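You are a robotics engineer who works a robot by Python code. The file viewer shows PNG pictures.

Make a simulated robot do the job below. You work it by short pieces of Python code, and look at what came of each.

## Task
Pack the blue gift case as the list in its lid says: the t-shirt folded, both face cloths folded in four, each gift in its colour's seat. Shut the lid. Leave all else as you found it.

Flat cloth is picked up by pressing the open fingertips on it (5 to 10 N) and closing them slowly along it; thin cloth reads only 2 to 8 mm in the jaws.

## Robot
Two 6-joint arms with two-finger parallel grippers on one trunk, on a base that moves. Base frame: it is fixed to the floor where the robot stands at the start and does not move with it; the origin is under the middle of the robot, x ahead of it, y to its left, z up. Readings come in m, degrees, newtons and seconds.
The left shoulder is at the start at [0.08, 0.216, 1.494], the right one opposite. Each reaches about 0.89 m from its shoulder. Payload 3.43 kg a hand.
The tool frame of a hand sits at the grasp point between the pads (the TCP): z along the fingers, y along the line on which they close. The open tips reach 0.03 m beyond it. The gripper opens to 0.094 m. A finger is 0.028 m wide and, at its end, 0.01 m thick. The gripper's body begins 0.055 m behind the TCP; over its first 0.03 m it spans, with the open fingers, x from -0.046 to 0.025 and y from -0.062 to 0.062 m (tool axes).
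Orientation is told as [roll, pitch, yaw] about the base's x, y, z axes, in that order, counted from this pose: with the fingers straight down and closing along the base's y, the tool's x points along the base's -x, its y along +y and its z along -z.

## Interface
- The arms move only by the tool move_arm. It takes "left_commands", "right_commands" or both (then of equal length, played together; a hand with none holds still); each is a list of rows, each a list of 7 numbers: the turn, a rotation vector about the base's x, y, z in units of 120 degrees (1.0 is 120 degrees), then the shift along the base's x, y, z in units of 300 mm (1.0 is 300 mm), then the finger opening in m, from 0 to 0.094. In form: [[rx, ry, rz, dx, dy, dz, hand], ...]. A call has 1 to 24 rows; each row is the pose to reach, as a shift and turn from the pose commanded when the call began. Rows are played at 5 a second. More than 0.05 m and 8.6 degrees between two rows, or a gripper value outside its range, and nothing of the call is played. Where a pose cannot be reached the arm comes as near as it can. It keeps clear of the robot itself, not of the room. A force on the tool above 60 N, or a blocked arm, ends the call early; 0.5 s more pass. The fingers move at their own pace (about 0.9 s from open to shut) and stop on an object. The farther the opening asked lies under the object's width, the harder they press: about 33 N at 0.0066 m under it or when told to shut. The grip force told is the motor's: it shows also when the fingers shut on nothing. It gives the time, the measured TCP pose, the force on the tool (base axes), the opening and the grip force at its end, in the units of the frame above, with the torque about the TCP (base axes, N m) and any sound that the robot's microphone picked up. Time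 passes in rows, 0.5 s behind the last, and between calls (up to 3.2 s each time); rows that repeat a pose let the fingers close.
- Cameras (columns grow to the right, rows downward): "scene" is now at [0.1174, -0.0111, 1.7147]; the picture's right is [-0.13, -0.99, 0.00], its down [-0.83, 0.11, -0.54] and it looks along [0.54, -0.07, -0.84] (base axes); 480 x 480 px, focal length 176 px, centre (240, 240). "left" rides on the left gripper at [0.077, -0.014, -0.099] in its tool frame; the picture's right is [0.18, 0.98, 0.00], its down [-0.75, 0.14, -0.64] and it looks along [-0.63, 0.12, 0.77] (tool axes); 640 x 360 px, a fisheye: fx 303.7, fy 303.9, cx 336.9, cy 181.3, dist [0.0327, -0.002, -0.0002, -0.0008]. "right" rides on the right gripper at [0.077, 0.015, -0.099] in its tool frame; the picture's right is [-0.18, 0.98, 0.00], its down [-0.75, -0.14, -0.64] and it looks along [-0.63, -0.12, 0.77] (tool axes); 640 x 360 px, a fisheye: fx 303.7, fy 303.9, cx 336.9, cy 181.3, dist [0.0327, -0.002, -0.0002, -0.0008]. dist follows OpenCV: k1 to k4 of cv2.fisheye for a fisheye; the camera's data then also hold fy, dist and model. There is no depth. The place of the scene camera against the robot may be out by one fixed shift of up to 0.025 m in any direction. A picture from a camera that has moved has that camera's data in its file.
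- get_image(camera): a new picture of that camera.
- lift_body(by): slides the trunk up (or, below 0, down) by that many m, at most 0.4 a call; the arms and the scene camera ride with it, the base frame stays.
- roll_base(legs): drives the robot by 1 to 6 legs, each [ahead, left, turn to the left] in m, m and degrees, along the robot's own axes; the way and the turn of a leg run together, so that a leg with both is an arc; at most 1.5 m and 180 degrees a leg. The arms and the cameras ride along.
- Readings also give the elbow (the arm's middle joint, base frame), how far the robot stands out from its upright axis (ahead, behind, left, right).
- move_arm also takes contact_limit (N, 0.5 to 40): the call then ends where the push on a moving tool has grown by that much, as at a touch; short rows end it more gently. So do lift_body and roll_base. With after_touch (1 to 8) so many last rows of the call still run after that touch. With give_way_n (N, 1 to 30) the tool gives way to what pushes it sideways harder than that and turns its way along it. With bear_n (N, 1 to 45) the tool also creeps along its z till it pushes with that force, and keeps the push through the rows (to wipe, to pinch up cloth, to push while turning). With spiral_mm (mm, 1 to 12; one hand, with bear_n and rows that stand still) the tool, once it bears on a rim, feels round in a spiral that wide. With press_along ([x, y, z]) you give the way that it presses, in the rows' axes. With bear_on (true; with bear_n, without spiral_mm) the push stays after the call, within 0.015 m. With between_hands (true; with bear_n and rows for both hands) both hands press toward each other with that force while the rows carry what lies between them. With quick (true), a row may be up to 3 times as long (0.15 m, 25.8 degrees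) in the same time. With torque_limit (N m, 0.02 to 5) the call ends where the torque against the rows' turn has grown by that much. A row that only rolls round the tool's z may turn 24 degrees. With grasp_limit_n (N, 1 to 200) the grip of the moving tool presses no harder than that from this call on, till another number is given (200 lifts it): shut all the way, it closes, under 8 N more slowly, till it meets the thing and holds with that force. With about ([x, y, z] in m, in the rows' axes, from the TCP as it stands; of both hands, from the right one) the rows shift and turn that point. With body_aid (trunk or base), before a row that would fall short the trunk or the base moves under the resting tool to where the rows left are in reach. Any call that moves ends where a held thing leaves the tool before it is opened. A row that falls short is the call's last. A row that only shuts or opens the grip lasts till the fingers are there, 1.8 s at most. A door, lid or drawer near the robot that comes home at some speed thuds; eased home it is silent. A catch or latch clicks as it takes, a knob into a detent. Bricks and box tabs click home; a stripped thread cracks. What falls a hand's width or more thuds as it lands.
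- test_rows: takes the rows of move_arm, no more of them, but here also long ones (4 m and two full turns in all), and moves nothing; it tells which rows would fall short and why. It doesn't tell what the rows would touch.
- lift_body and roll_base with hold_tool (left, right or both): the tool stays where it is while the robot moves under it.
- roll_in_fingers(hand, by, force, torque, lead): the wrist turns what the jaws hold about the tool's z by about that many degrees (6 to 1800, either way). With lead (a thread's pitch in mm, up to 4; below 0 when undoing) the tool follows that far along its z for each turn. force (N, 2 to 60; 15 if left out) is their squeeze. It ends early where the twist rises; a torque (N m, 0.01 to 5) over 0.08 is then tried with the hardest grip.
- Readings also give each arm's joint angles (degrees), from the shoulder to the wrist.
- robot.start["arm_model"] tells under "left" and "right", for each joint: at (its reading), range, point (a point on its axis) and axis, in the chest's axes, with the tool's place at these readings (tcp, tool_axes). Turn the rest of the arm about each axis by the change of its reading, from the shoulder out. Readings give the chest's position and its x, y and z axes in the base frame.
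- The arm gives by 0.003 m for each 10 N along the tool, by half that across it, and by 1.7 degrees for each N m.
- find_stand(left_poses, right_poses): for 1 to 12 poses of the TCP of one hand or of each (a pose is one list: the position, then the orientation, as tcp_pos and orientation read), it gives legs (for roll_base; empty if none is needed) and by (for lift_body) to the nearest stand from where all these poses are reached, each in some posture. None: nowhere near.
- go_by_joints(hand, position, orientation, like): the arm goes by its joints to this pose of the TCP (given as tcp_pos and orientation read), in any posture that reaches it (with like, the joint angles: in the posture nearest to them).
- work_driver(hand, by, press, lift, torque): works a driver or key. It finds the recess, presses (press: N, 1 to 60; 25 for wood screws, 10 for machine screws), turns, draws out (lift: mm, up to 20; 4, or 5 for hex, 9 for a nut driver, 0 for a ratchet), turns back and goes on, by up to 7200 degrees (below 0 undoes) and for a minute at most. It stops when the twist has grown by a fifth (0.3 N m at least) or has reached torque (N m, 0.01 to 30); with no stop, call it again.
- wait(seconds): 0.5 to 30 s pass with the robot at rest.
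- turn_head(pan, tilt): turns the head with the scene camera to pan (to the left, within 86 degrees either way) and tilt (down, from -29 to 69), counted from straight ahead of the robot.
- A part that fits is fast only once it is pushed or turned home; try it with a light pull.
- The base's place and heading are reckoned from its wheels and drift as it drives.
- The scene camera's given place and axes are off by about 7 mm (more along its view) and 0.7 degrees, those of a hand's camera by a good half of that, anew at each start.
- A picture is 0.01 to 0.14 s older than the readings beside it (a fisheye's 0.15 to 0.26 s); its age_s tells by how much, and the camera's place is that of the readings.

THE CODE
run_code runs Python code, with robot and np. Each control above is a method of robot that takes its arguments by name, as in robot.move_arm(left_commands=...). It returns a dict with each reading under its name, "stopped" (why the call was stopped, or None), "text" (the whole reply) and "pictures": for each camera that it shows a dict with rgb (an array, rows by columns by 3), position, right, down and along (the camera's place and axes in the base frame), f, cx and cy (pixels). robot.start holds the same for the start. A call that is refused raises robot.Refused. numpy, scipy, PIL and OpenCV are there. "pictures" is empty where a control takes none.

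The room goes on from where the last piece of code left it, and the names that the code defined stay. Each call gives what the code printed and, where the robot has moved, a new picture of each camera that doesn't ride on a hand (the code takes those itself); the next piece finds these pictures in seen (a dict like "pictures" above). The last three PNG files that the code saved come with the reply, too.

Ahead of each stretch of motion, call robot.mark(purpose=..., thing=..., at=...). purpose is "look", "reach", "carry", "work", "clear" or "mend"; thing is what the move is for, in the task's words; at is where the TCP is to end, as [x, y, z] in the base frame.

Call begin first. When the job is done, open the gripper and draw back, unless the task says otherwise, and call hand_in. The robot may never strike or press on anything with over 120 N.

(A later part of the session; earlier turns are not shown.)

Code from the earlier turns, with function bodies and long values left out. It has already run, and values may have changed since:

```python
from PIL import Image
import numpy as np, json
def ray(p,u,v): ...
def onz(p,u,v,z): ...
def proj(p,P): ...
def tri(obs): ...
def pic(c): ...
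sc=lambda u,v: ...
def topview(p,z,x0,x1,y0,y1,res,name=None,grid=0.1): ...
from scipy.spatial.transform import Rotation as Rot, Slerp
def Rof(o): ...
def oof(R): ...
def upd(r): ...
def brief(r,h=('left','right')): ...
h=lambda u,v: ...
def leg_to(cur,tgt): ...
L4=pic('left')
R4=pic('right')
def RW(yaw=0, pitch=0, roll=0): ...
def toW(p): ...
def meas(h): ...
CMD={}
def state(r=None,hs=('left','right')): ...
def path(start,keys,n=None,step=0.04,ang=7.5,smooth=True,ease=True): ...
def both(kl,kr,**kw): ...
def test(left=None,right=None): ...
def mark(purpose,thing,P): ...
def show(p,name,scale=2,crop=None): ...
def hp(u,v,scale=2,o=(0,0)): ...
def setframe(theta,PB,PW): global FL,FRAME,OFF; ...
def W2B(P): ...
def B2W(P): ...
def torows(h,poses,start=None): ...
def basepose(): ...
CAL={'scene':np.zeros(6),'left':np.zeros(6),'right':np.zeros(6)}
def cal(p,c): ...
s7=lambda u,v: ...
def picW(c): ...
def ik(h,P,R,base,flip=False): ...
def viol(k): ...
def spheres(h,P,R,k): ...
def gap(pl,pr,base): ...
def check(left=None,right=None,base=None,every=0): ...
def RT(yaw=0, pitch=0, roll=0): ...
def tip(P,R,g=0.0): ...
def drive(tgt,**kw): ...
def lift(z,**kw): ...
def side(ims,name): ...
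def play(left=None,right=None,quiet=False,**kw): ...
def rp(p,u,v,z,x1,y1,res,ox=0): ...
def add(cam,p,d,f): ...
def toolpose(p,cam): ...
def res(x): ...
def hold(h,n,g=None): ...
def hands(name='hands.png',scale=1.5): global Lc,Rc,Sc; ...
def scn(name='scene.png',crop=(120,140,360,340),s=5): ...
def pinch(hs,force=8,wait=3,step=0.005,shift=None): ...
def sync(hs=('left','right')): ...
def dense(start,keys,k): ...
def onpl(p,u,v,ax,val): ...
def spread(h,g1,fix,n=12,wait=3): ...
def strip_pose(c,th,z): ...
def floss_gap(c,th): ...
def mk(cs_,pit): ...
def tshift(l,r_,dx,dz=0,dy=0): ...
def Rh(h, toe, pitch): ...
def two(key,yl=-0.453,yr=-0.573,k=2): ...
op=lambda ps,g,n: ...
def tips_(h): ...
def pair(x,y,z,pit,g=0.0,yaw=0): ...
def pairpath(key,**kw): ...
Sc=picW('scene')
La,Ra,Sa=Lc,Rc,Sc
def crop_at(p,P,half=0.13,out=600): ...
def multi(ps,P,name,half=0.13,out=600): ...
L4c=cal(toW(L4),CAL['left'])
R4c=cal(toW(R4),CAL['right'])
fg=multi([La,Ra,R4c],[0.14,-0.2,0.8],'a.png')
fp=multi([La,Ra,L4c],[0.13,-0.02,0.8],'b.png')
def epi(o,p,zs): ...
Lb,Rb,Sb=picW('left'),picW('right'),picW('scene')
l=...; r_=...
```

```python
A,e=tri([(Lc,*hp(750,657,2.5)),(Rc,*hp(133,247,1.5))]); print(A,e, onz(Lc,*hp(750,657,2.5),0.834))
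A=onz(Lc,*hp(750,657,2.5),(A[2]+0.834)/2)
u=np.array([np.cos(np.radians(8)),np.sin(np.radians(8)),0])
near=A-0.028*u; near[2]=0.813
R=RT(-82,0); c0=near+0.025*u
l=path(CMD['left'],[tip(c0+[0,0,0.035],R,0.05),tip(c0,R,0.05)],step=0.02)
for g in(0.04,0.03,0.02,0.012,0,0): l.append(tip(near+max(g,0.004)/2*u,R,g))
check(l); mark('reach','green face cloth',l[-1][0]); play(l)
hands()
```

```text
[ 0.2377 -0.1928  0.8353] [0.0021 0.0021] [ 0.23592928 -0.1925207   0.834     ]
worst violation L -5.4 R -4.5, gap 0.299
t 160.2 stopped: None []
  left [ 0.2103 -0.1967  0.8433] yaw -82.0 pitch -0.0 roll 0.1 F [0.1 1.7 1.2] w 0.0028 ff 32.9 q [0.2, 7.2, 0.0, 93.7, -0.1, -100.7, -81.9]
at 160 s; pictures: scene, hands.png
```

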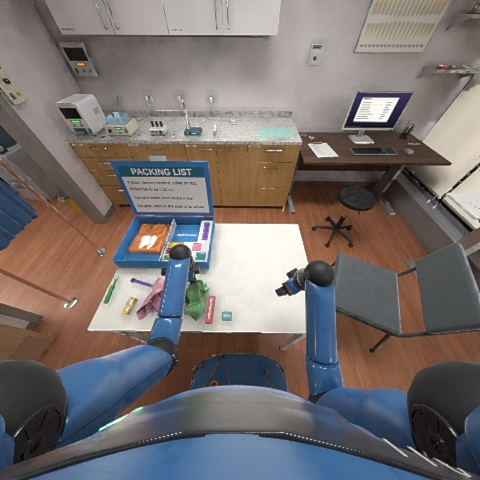

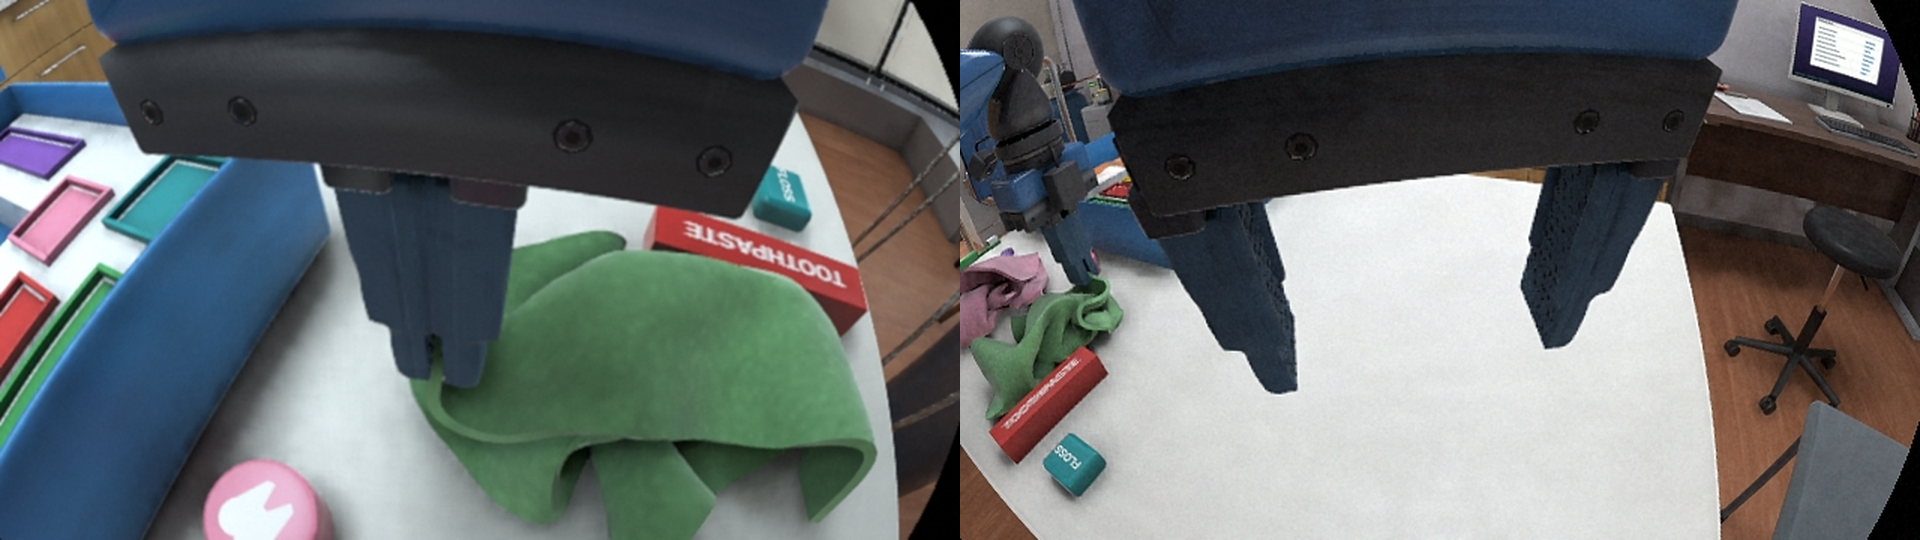

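```python
sync()
kl=[tip((0.2,-0.197,0.88),RT(-83,4)),tip((0.185,-0.2,1.0),RT(-86,22)),tip((0.2,-0.215,1.125),RT(-90,40)),tip((0.26,-0.31,1.15),RT(-90,42)),tip((0.29,-0.39,1.15),RT(-90,42))]
kr=[tip((0.16,-0.66,0.95),RW(45,35),0.06),tip((0.22,-0.66,1.0),RT(90,25,40),0.06)]
l,r_=both(kl,kr,step=0.025); print(len(l)); check(l,r_,every=5)
mark('carry','green face cloth',l[-1][0]); play(l,r_)
hands(); scn(crop=(170,150,330,310),s=6)
```

```text
21
0 [ 0.21 -0.2   0.86] [   0.    6.   98.    0. -103.   82.] 0.504 | [ 0.12 -0.61  0.96] [   4.   -9.  132.   11. -108.  -31.] 0.348 gap 0.309 el z 1.02 1.02
5 [ 0.18 -0.2   0.97] [  -0.    1.  124.    0. -112.   84.] 0.386 | [ 0.14 -0.66  0.97] [  20.   -8.  130.   25. -105.  -50.] 0.359 gap 0.309 el z 1.02 1.02
10 [ 0.18 -0.21  1.12] [  -2.    6.  147.    2. -119.   87.] 0.27 | [ 0.16 -0.67  0.98] [  27.   -5.  125.   37. -105.  -65.] 0.38 gap 0.312 el z 1.02 1.02
15 [ 0.23 -0.29  1.17] [ -18.   17.  140.   13. -117.   82.] 0.304 | [ 0.18 -0.68  1.  ] [  28.    0.  122.   43. -106.  -78.] 0.399 gap 0.298 el z 1.05 1.02
20 [ 0.27 -0.39  1.17] [ -31.   25.  125.   22. -111.   74.] 0.382 | [ 0.21 -0.68  1.02] [  28.    5.  118.   48. -107.  -88.] 0.418 gap 0.260 el z 1.07 1.02
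worst violation L 5.8 R -5.4, gap 0.260
Traceback (most recent call last):
  File "code56", line 6, in <module>
    mark('carry','green face cloth',l[-1][0]); play(l,r_)
                                               ~~~~^^^^^^
  File "code15", line 5, in play
    if 'every row is in reach' not in t: raise RuntimeError('not played: '+t)
                                         ^^^^^^^^^^^^^^^^^^^^^^^^^^^^^^^^^^^^
RuntimeError: not played: left hand would fall short: row 10, 11, 12, 13, 14, 15, 16 (row 10: joint 5 at its end (1 is at the shoulder); short by 0.013 m and 1.0 degrees; another posture of the arm reaches the last pose; with body_aid the robot looks for a place from which the rows are in reach)
at 160 s; pictures: scene
```

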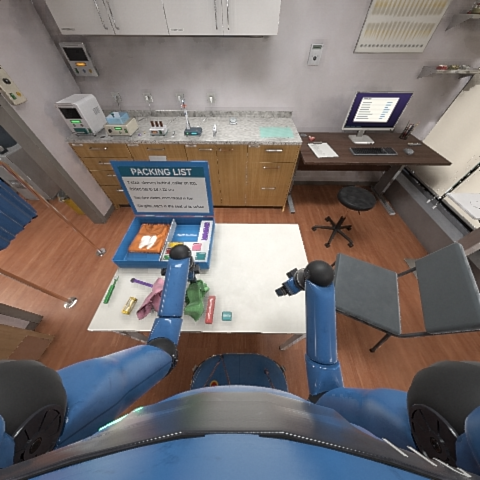

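```python
kl=[tip((0.2,-0.197,0.88),RT(-83,5)),tip((0.2,-0.2,1.0),RT(-86,26)),tip((0.24,-0.22,1.115),RT(-90,46)),tip((0.28,-0.31,1.145),RT(-90,47)),tip((0.30,-0.39,1.145),RT(-90,45))]
l,r_=both(kl,kr,step=0.025); print(len(l)); check(l,r_)
mark('carry','green face cloth',l[-1][0]); play(l,r_)
hands(); scn(crop=(170,150,330,310),s=6)
```

```text
20
worst violation L -0.7 R -5.4, gap 0.260
t 164.8 stopped: None []
  left [ 0.2783 -0.3906  1.1659] yaw -90.0 pitch -0.1 roll 45.0 F [-2.  -0.9  1.2] w 0.0028 ff 32.7 q [-30.7, 23.4, 0.0, 124.4, -22.3, -106.0, -73.5]
  right [ 0.2068 -0.6779  1.0207] yaw 90.0 pitch 40.3 roll -25.0 F [ 0.4 -1.5 -1.4] w 0.061 ff 0.2 q [28.3, 5.2, 0.0, 117.4, 48.6, -107.3, -87.5]
at 165 s; pictures: scene, hands.png, scene.png
```

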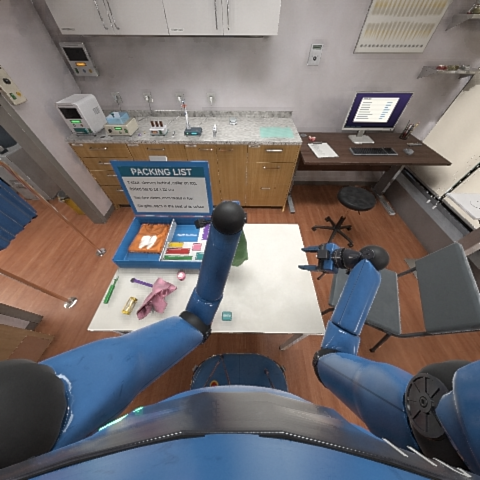

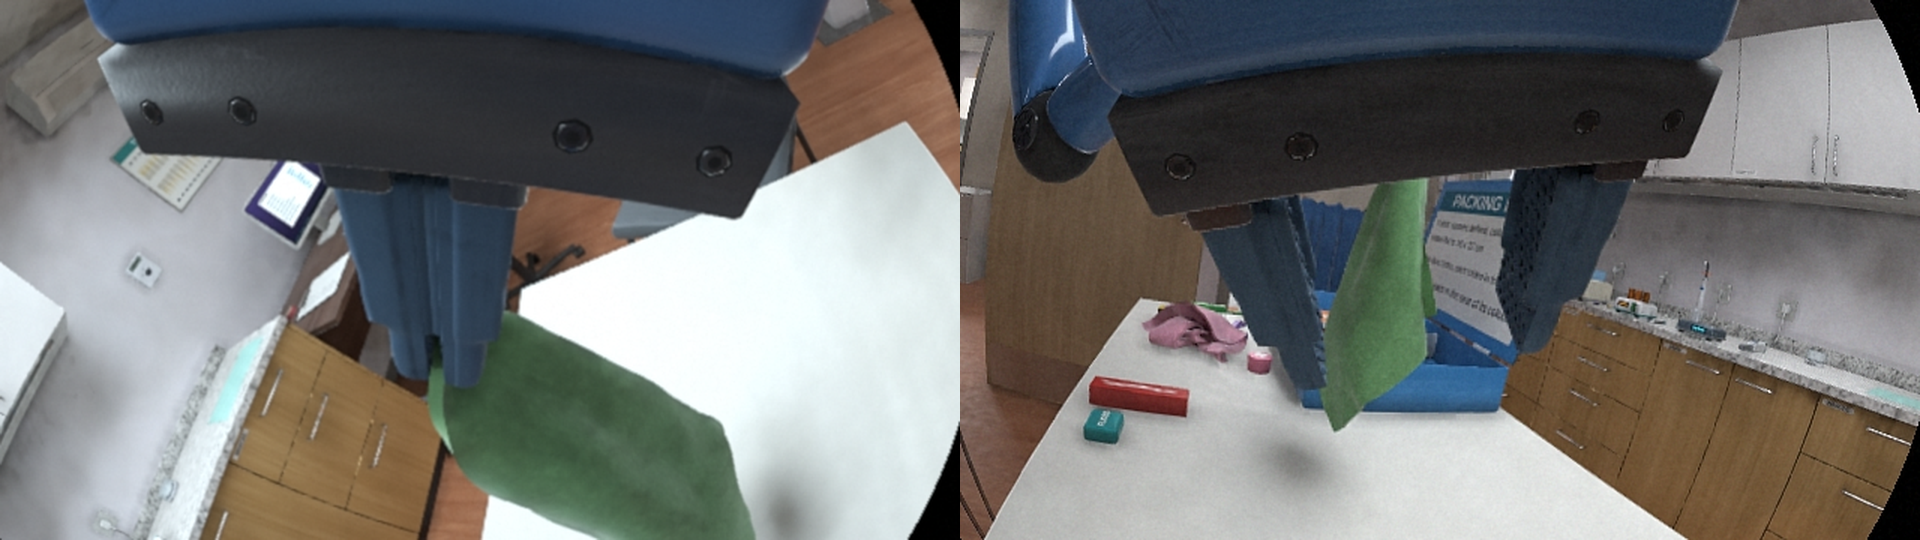

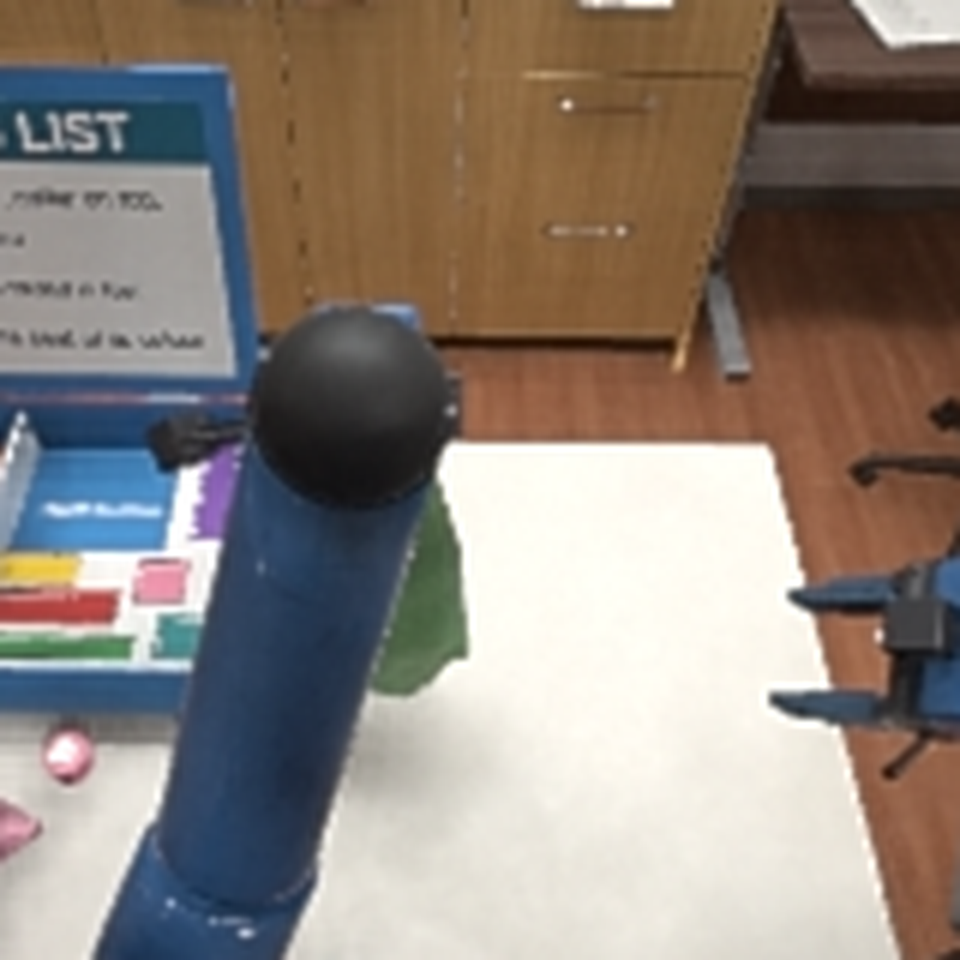

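```python
f=multi([Rc,Sc,Lc],[0.33,-0.42,0.96],'a.png',half=0.16)
print(tri([(Rc,*hp(465,357,1.5)),(Sc,170+467/6-.5,150+657/6-.5)]))
print(onpl(Rc,*hp(378,431,1.5),1,-0.39), onpl(Rc,*hp(475,316,1.5),1,-0.33))
print(Rc['position'])
```

```text
(array([ 0.3043, -0.4631,  0.9174]), array([0.0315, 0.0315]))
[ 0.29648368 -0.39        0.82016531] [ 0.41209933 -0.33        0.93848159]
[ 0.15065493 -0.78962654  1.03465022]
at 165 s; pictures: a.png
```

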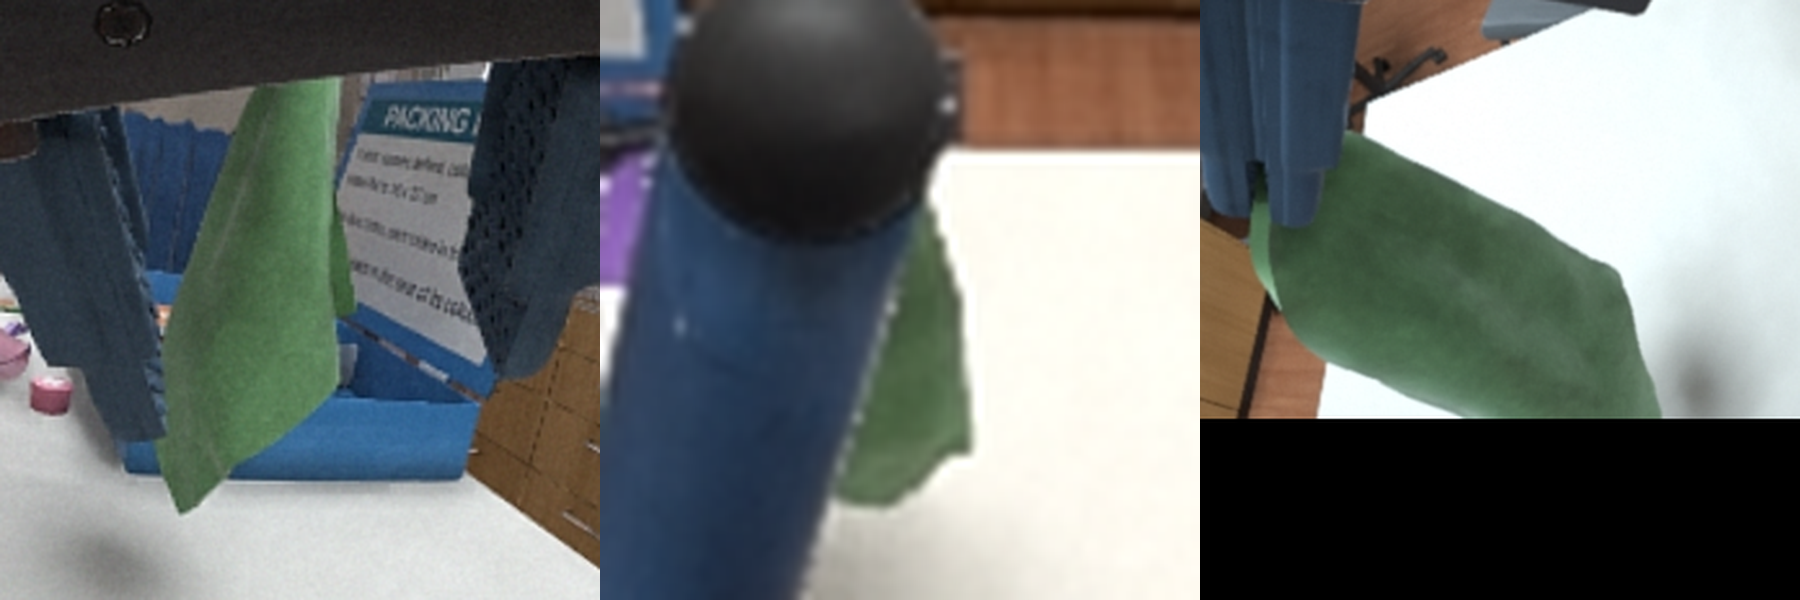

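```python
sync()
Rd=lambda az,p,yaw=-90: Rot.from_euler('z',az,degrees=True).as_matrix()@RT(yaw,p)
kl=[tip((0.37,-0.5,1.145),Rd(-22,45)),tip((0.445,-0.625,1.135),Rd(-45,45))]
kr=[tip((0.13,-0.75,0.95),RT(90,22,20),0.05)]
l,r_=both(kl,kr,step=0.028); check(l,r_)
mark('carry','green face cloth',[0.18,-0.36,0.82]); play(l,r_)
hands('a.png',1.2)
kl=[tip((0.425,-0.605,1.10),Rd(-45,45)),tip((0.32,-0.50,0.955),Rd(-45,42)),tip((0.225,-0.405,0.835),Rd(-45,39)),tip((0.19,-0.37,0.797),Rd(-45,38))]
l=path(CMD['left'],kl,step=0.023); check(l); play(l)
hands(); scn(crop=(190,200,330,340),s=6)
```

```text
worst violation L -9.1 R 0.3, gap 0.250
t 167.7 stopped: None []
  left [ 0.4302 -0.6095  1.156 ] yaw -134.8 pitch -0.0 roll 45.1 F [-0.8  0.3  1. ] w 0.0028 ff 32.8 q [-30.7, 51.5, 0.0, 66.6, 10.1, -74.1, -102.7]
  right [ 0.1187 -0.7593  0.9757] yaw 90.2 pitch 19.7 roll -21.8 F [-1.5 -1.3 -2.6] w 0.051 ff 0.1 q [39.5, -2.8, 0.0, 125.2, 31.5, -113.5, -111.1]
worst violation L -29.2 R 0.3, gap 0.254
t 173.2 stopped: None []
  left [ 0.1772 -0.3567  0.8209] yaw -134.9 pitch 0.0 roll 38.1 F [-2.2 -1.4  0.6] w 0.0028 ff 33.2 q [-14.1, -10.6, 0.0, 101.0, 21.6, -58.3, -126.7]
at 173 s; pictures: scene, a.png, hands.png, scene.png
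```

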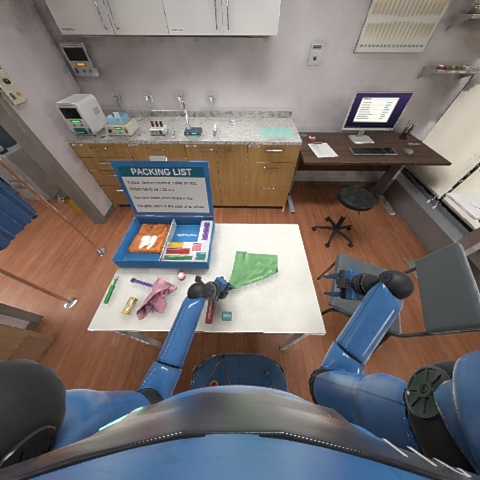

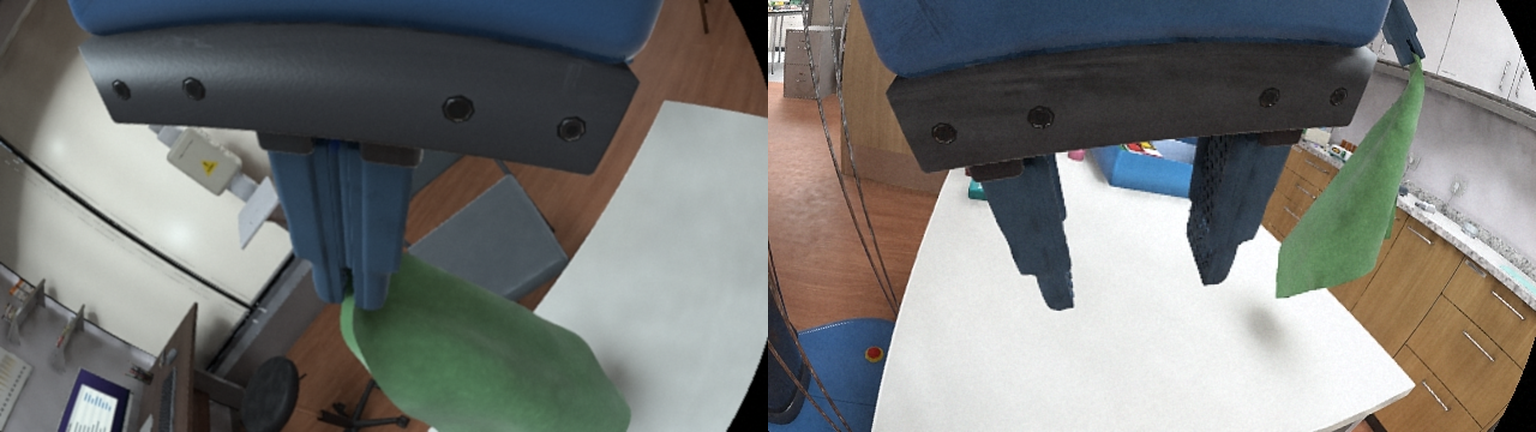

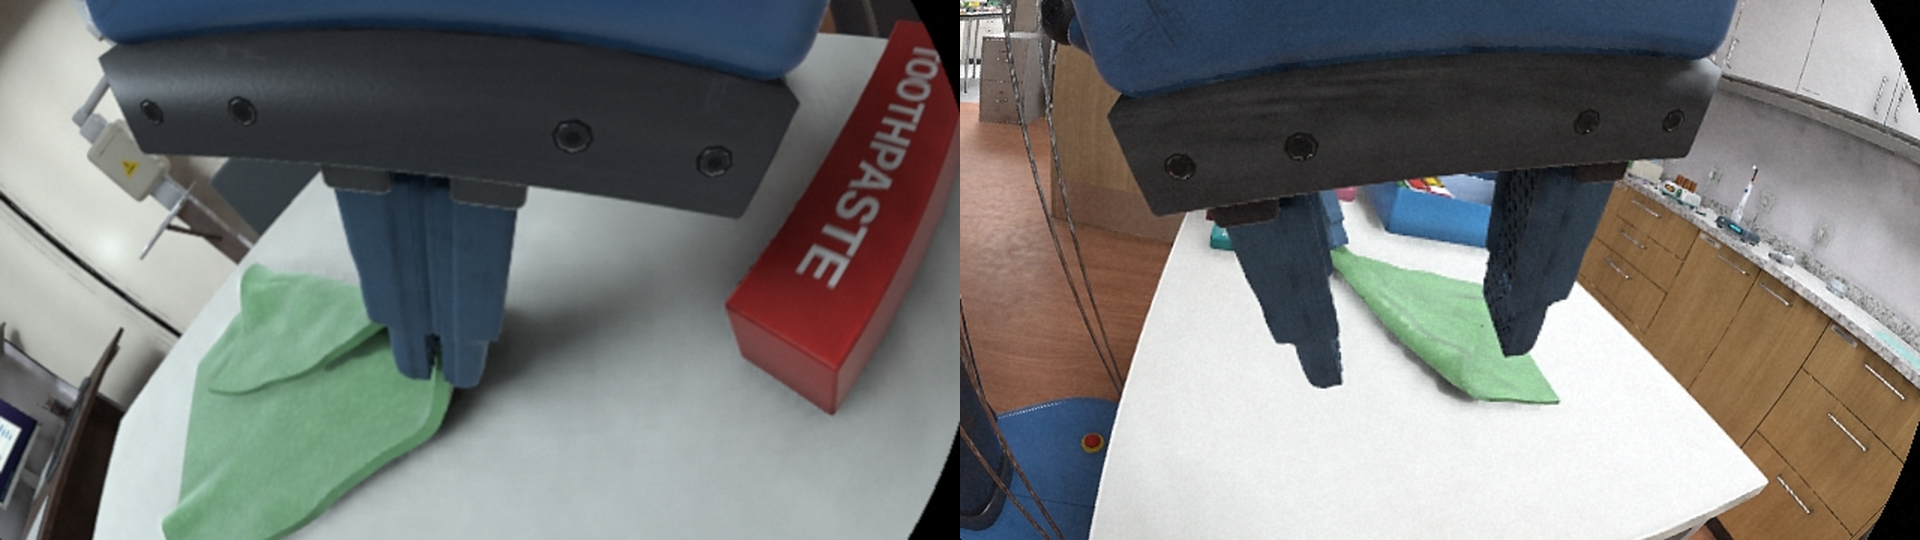

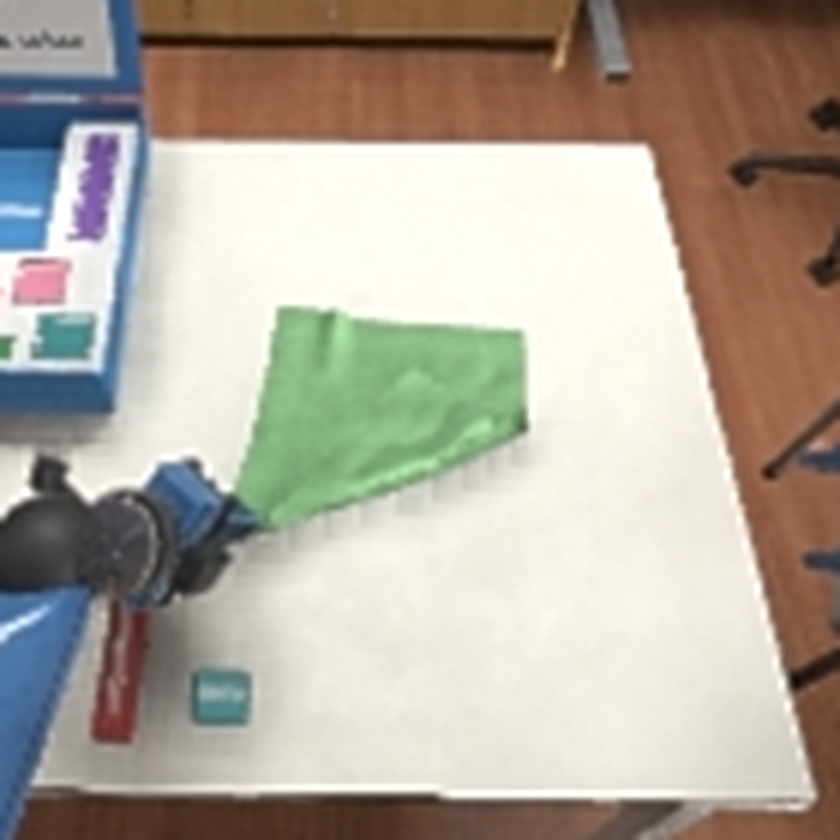

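```python
C=onz(Lc,*hp(208,388,1.5),0.788); print(C)
for n,uv in dict(B=(278,308),D=(525,331),E=(528,432)).items(): print(n,onz(Sc,190+uv[0]/6-.5,200+uv[1]/6-.5,0.783).round(3))
sync(['right'])
r_=path(CMD['right'],[tip((0.26,-0.62,0.90),RT(95,10,8),0.05),tip((C[0]-0.01,C[1]-0.005,0.84),RT(100,0),0.045)],step=0.04)
check(None,r_); mark('reach','green face cloth',r_[-1][0]); play(None,r_)
hands(); topview(Rc,0.786,0.13,0.5,-0.7,-0.3,0.0004,'a.png',0.025)
```

```text
[ 0.3430932 -0.5409238  0.788    ]
B [ 0.402 -0.397  0.783]
D [ 0.375 -0.621  0.783]
E [ 0.274 -0.61   0.783]
worst violation L -41.3 R -1.1, gap 0.171
t 175.8 stopped: None []
  right [ 0.3331 -0.5456  0.8697] yaw 100.0 pitch -0.0 roll 0.0 F [ 0.5 -0.7 -1.2] w 0.045 ff 0.0 q [-9.1, 30.0, 0.0, 64.9, 0.0, -94.9, -91.2]
at 176 s; pictures: scene, hands.png, a.png
```

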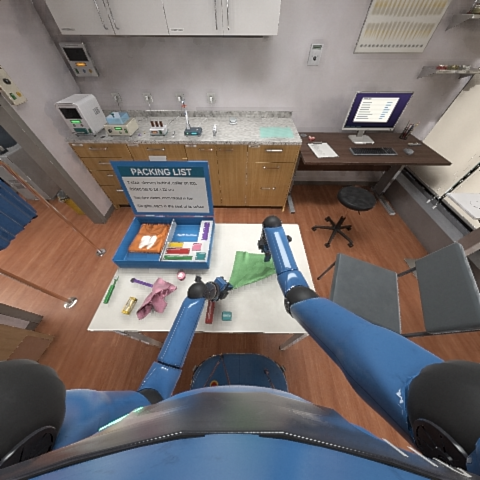

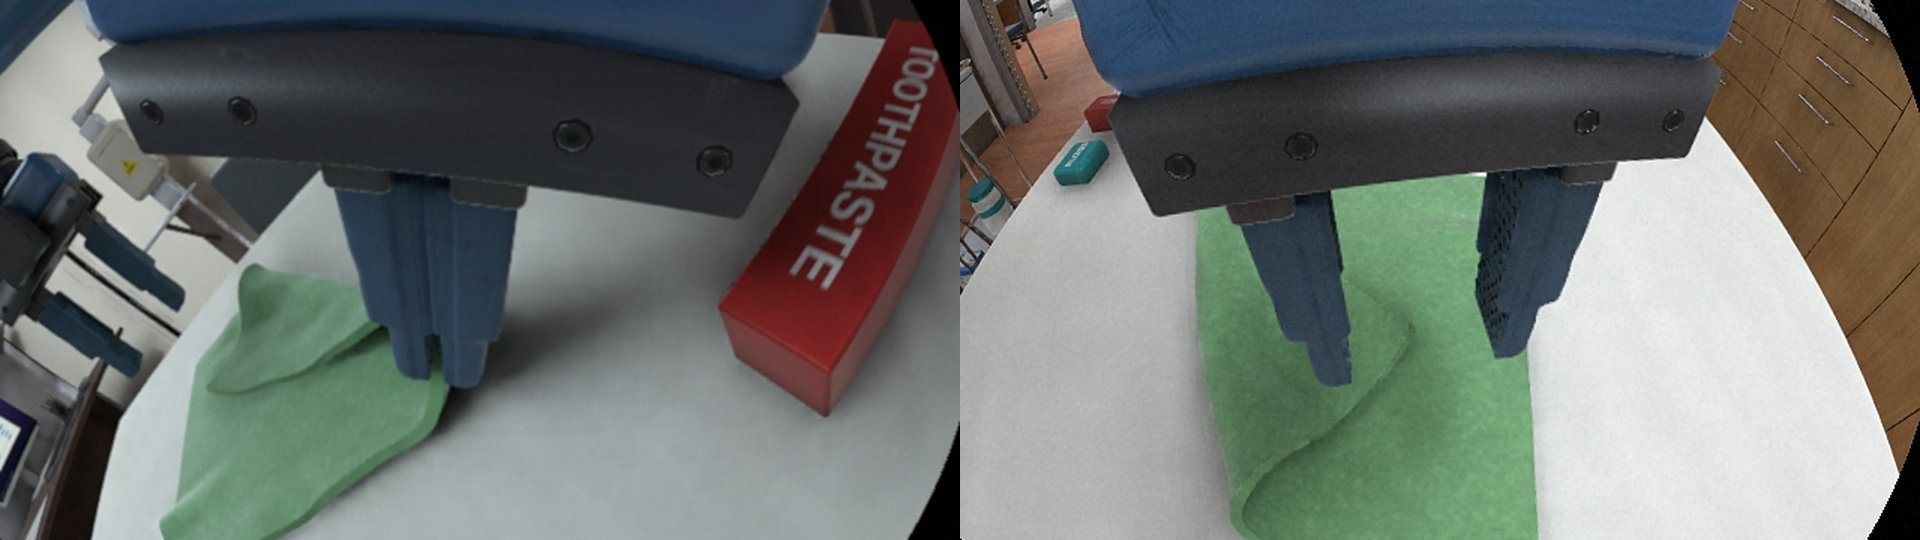

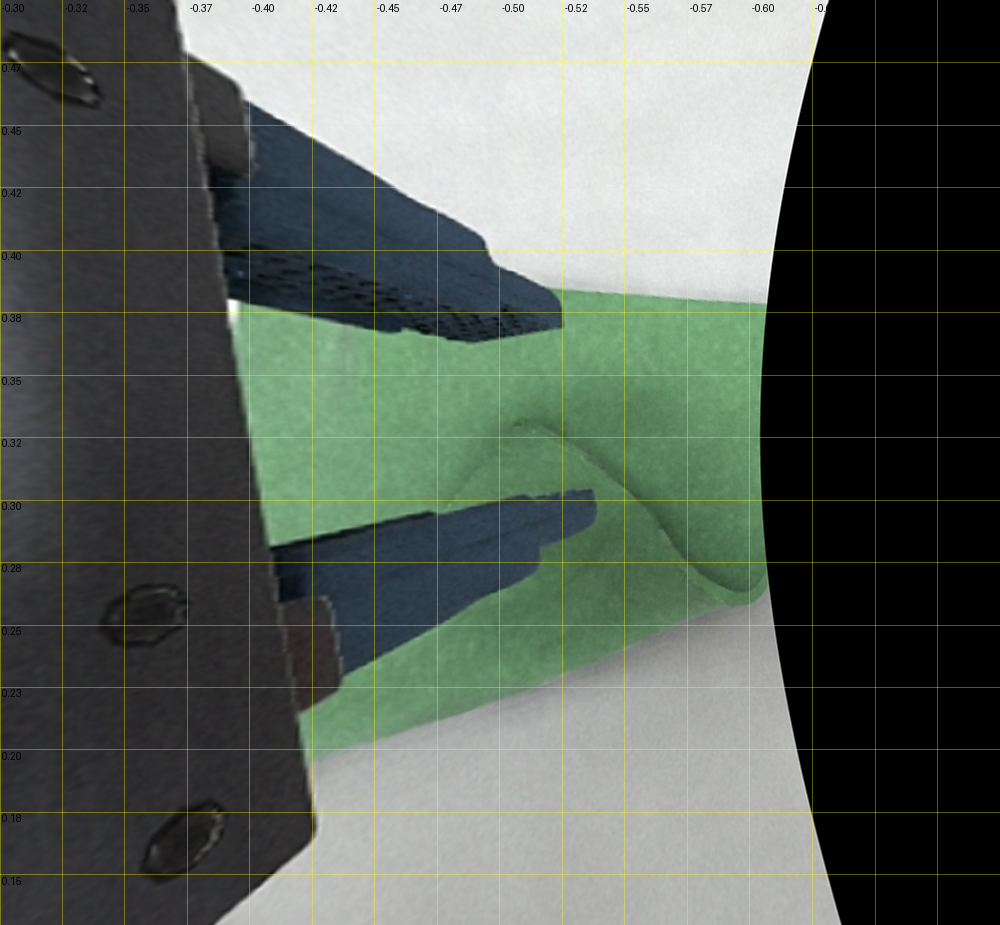

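```python
print('C',tri([(Lc,*hp(207,390,1.5)),(Rc,*hp(452,326,1.5))]))
f=multi([Rc,Lc],[0.30,-0.53,0.79],'a.png',half=0.09,out=800)
```

```text
C (array([ 0.3302, -0.5142,  0.7964]), array([0.0013, 0.0013]))
at 176 s; pictures: a.png
```

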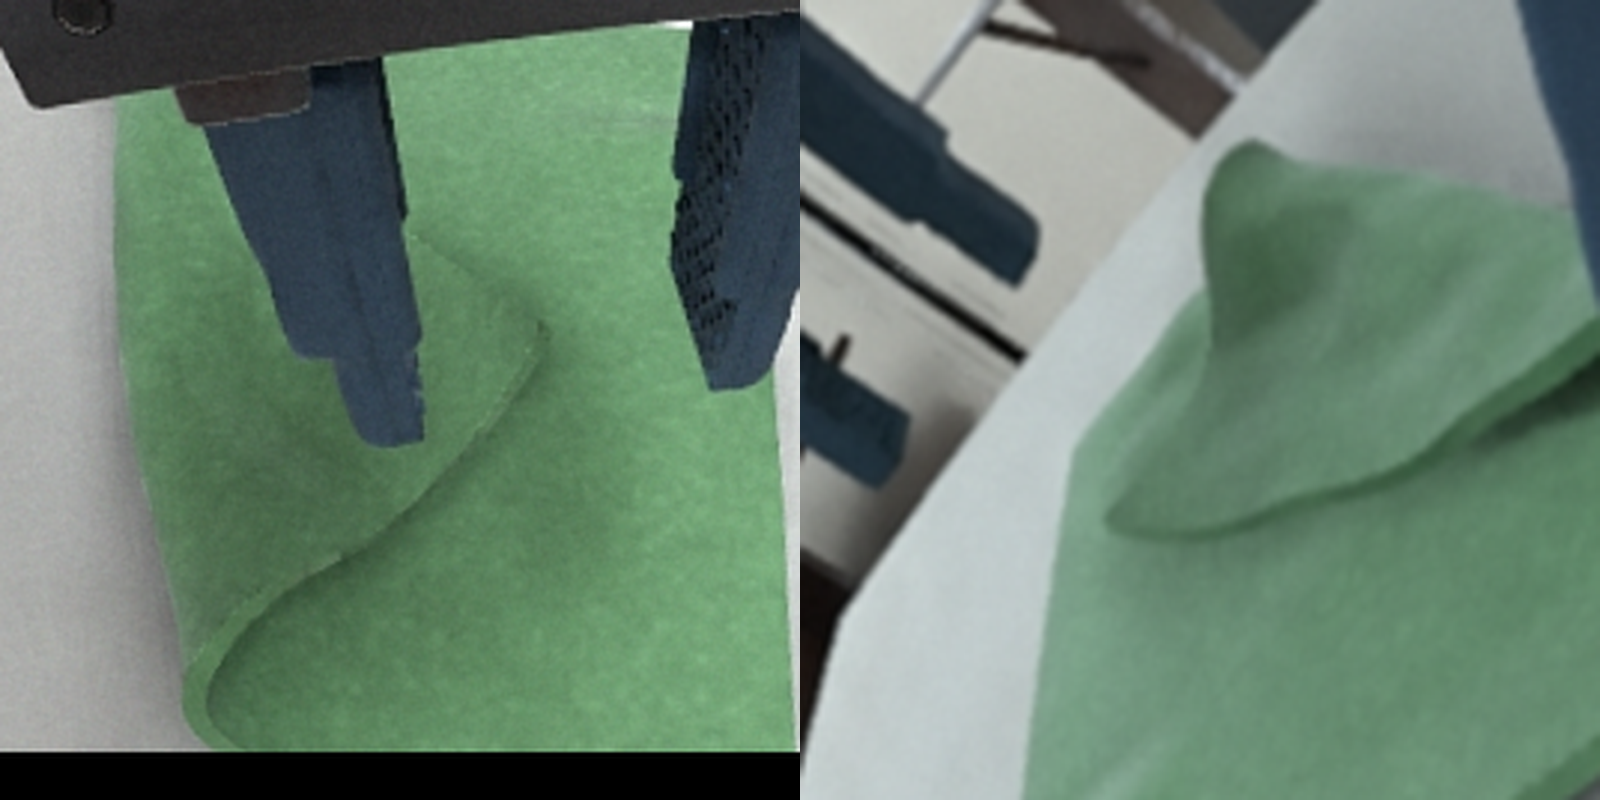

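```python
def scoop(h,near,az,g0=0.045,up=0.025,yaw=None):
    u=np.array([np.cos(np.radians(az)),np.sin(np.radians(az)),0]); R=RT((90 if h=='right' else -90)+az if yaw is None else yaw,0); c0=np.array(near)+g0/2*u
    ps=path(CMD[h],[tip(c0+[0,0,up],R,g0),tip(c0,R,g0)],step=0.016)
    for g in list(np.arange(g0-0.007,0.011,-0.007))+[0,0]: ps.append(tip(np.array(near)+max(g,0.004)/2*u,R,float(g)))
    return ps
r_=scoop('right',[0.303,-0.518,0.787],8)
mark('reach','green face cloth',r_[-1][0]); play(None,r_)
hands()
```

```text
t 178.2 stopped: None []
  right [ 0.3056 -0.5178  0.8176] yaw 98.2 pitch -0.0 roll -0.5 F [ 1.9 -1.   2.1] w 0.0028 ff 32.8 q [-12.7, 26.1, 0.0, 61.8, -0.1, -87.4, -85.8]
at 178 s; pictures: scene, hands.png
```

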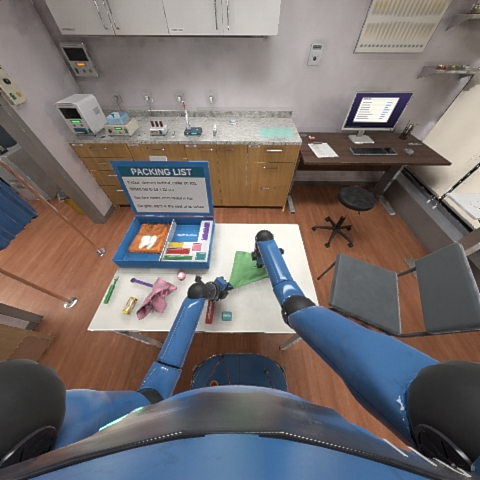

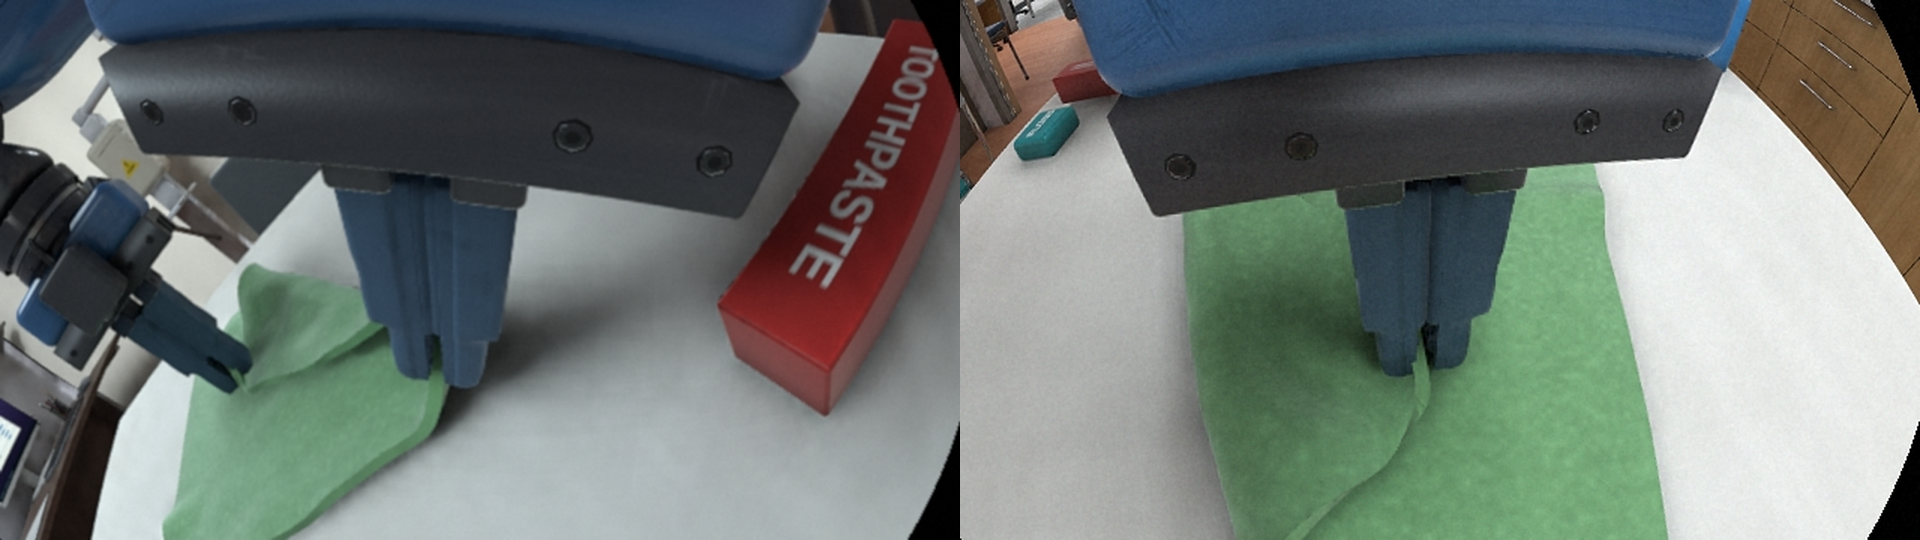

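```python
sync(['right'])
kr=[tip((0.288,-0.528,0.828),Rd(12,6,90)),tip((0.24,-0.547,0.853),Rd(18,14,90)),tip((0.192,-0.56,0.832),Rd(24,21,90)),tip((0.165,-0.565,0.80),Rd(28,25,90))]
r_=path(CMD['right'],kr,step=0.018); check(None,r_)
mark('work','green face cloth',r_[-1][0]); play(None,r_)
hands(); 
side([topview(Sc,0.783,0.1,0.48,-0.7,-0.3,0.0006,None,0.025),topview(Lc,0.783,0.1,0.48,-0.7,-0.3,0.0006,None,0.025),topview(Rc,0.783,0.1,0.48,-0.7,-0.3,0.0006,None,0.025)],'a.png')
```

```text
worst violation L -41.3 R -18.6, gap 0.127
t 181.2 stopped: None []
  right [ 0.1533 -0.5715  0.8261] yaw 117.7 pitch -0.0 roll -24.6 F [-0.6 -2.  -0.5] w 0.0028 ff 32.6 q [-3.7, -13.5, 0.0, 109.0, 10.3, -73.1, -115.4]
at 181 s; pictures: scene, hands.png
```

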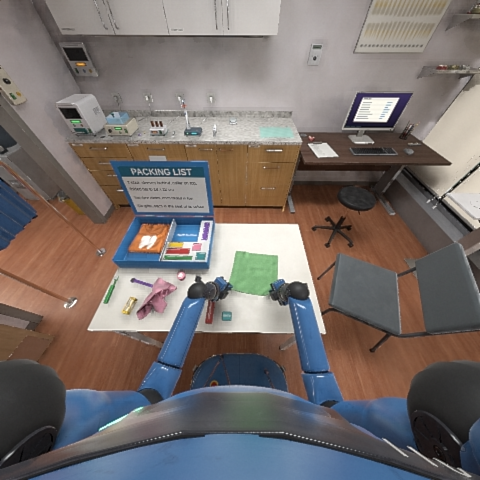

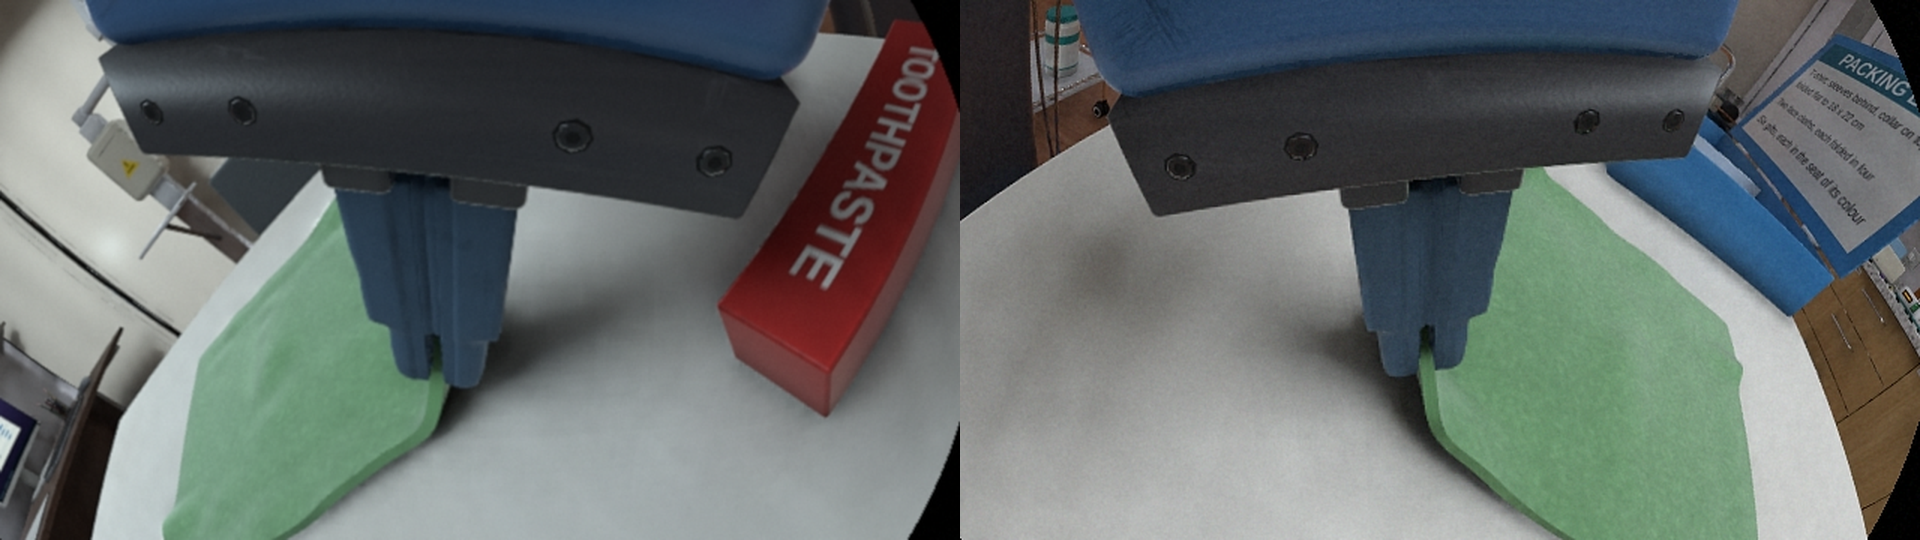

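```python
side([topview(Sc,0.783,0.1,0.48,-0.7,-0.3,0.0007,None,0.025),topview(Lc,0.783,0.1,0.48,-0.7,-0.3,0.0007,None,0.025),topview(Rc,0.783,0.1,0.48,-0.7,-0.3,0.0007,None,0.025)],'c.png')
```

```text
at 181 s; pictures: c.png
```

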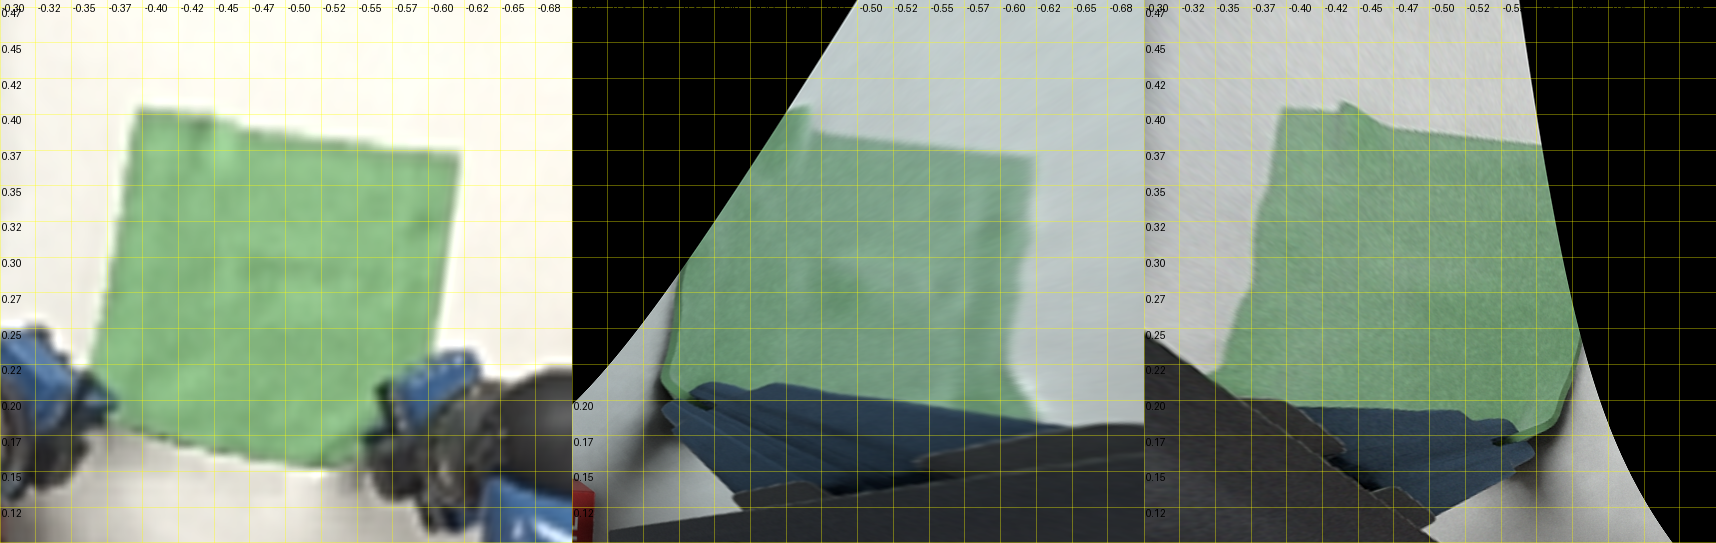

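```python
sync()
l,r_=both([tip((0.128,-0.385,0.80),Rd(-38,25))],[tip((0.128,-0.582,0.80),Rd(35,22,90))],step=0.012)
check(l,r_); mark('work','green face cloth',l[-1][0]); play(l,r_)
hands()
side([topview(p,0.783,0.05,0.43,-0.7,-0.3,0.0007,None,0.025) for p in(Sc,Lc,Rc)],'d.png')
```

```text
worst violation L -36.2 R -32.2, gap 0.123
t 183.0 stopped: None []
  left [ 0.1181 -0.3768  0.8276] yaw -127.9 pitch 0.1 roll 24.8 F [-0.8 -1.4 -1.3] w 0.0028 ff 32.5 q [-27.6, -13.2, 0.0, 109.0, 4.5, -71.4, -100.5]
  right [ 0.119  -0.5878  0.8278] yaw 125.1 pitch 0.3 roll -22.1 F [ 0.4 -2.1 -1.7] w 0.0028 ff 33.3 q [1.0, -16.9, 0.0, 112.8, 13.4, -78.2, -127.0]
at 183 s; pictures: scene, hands.png, d.png
```

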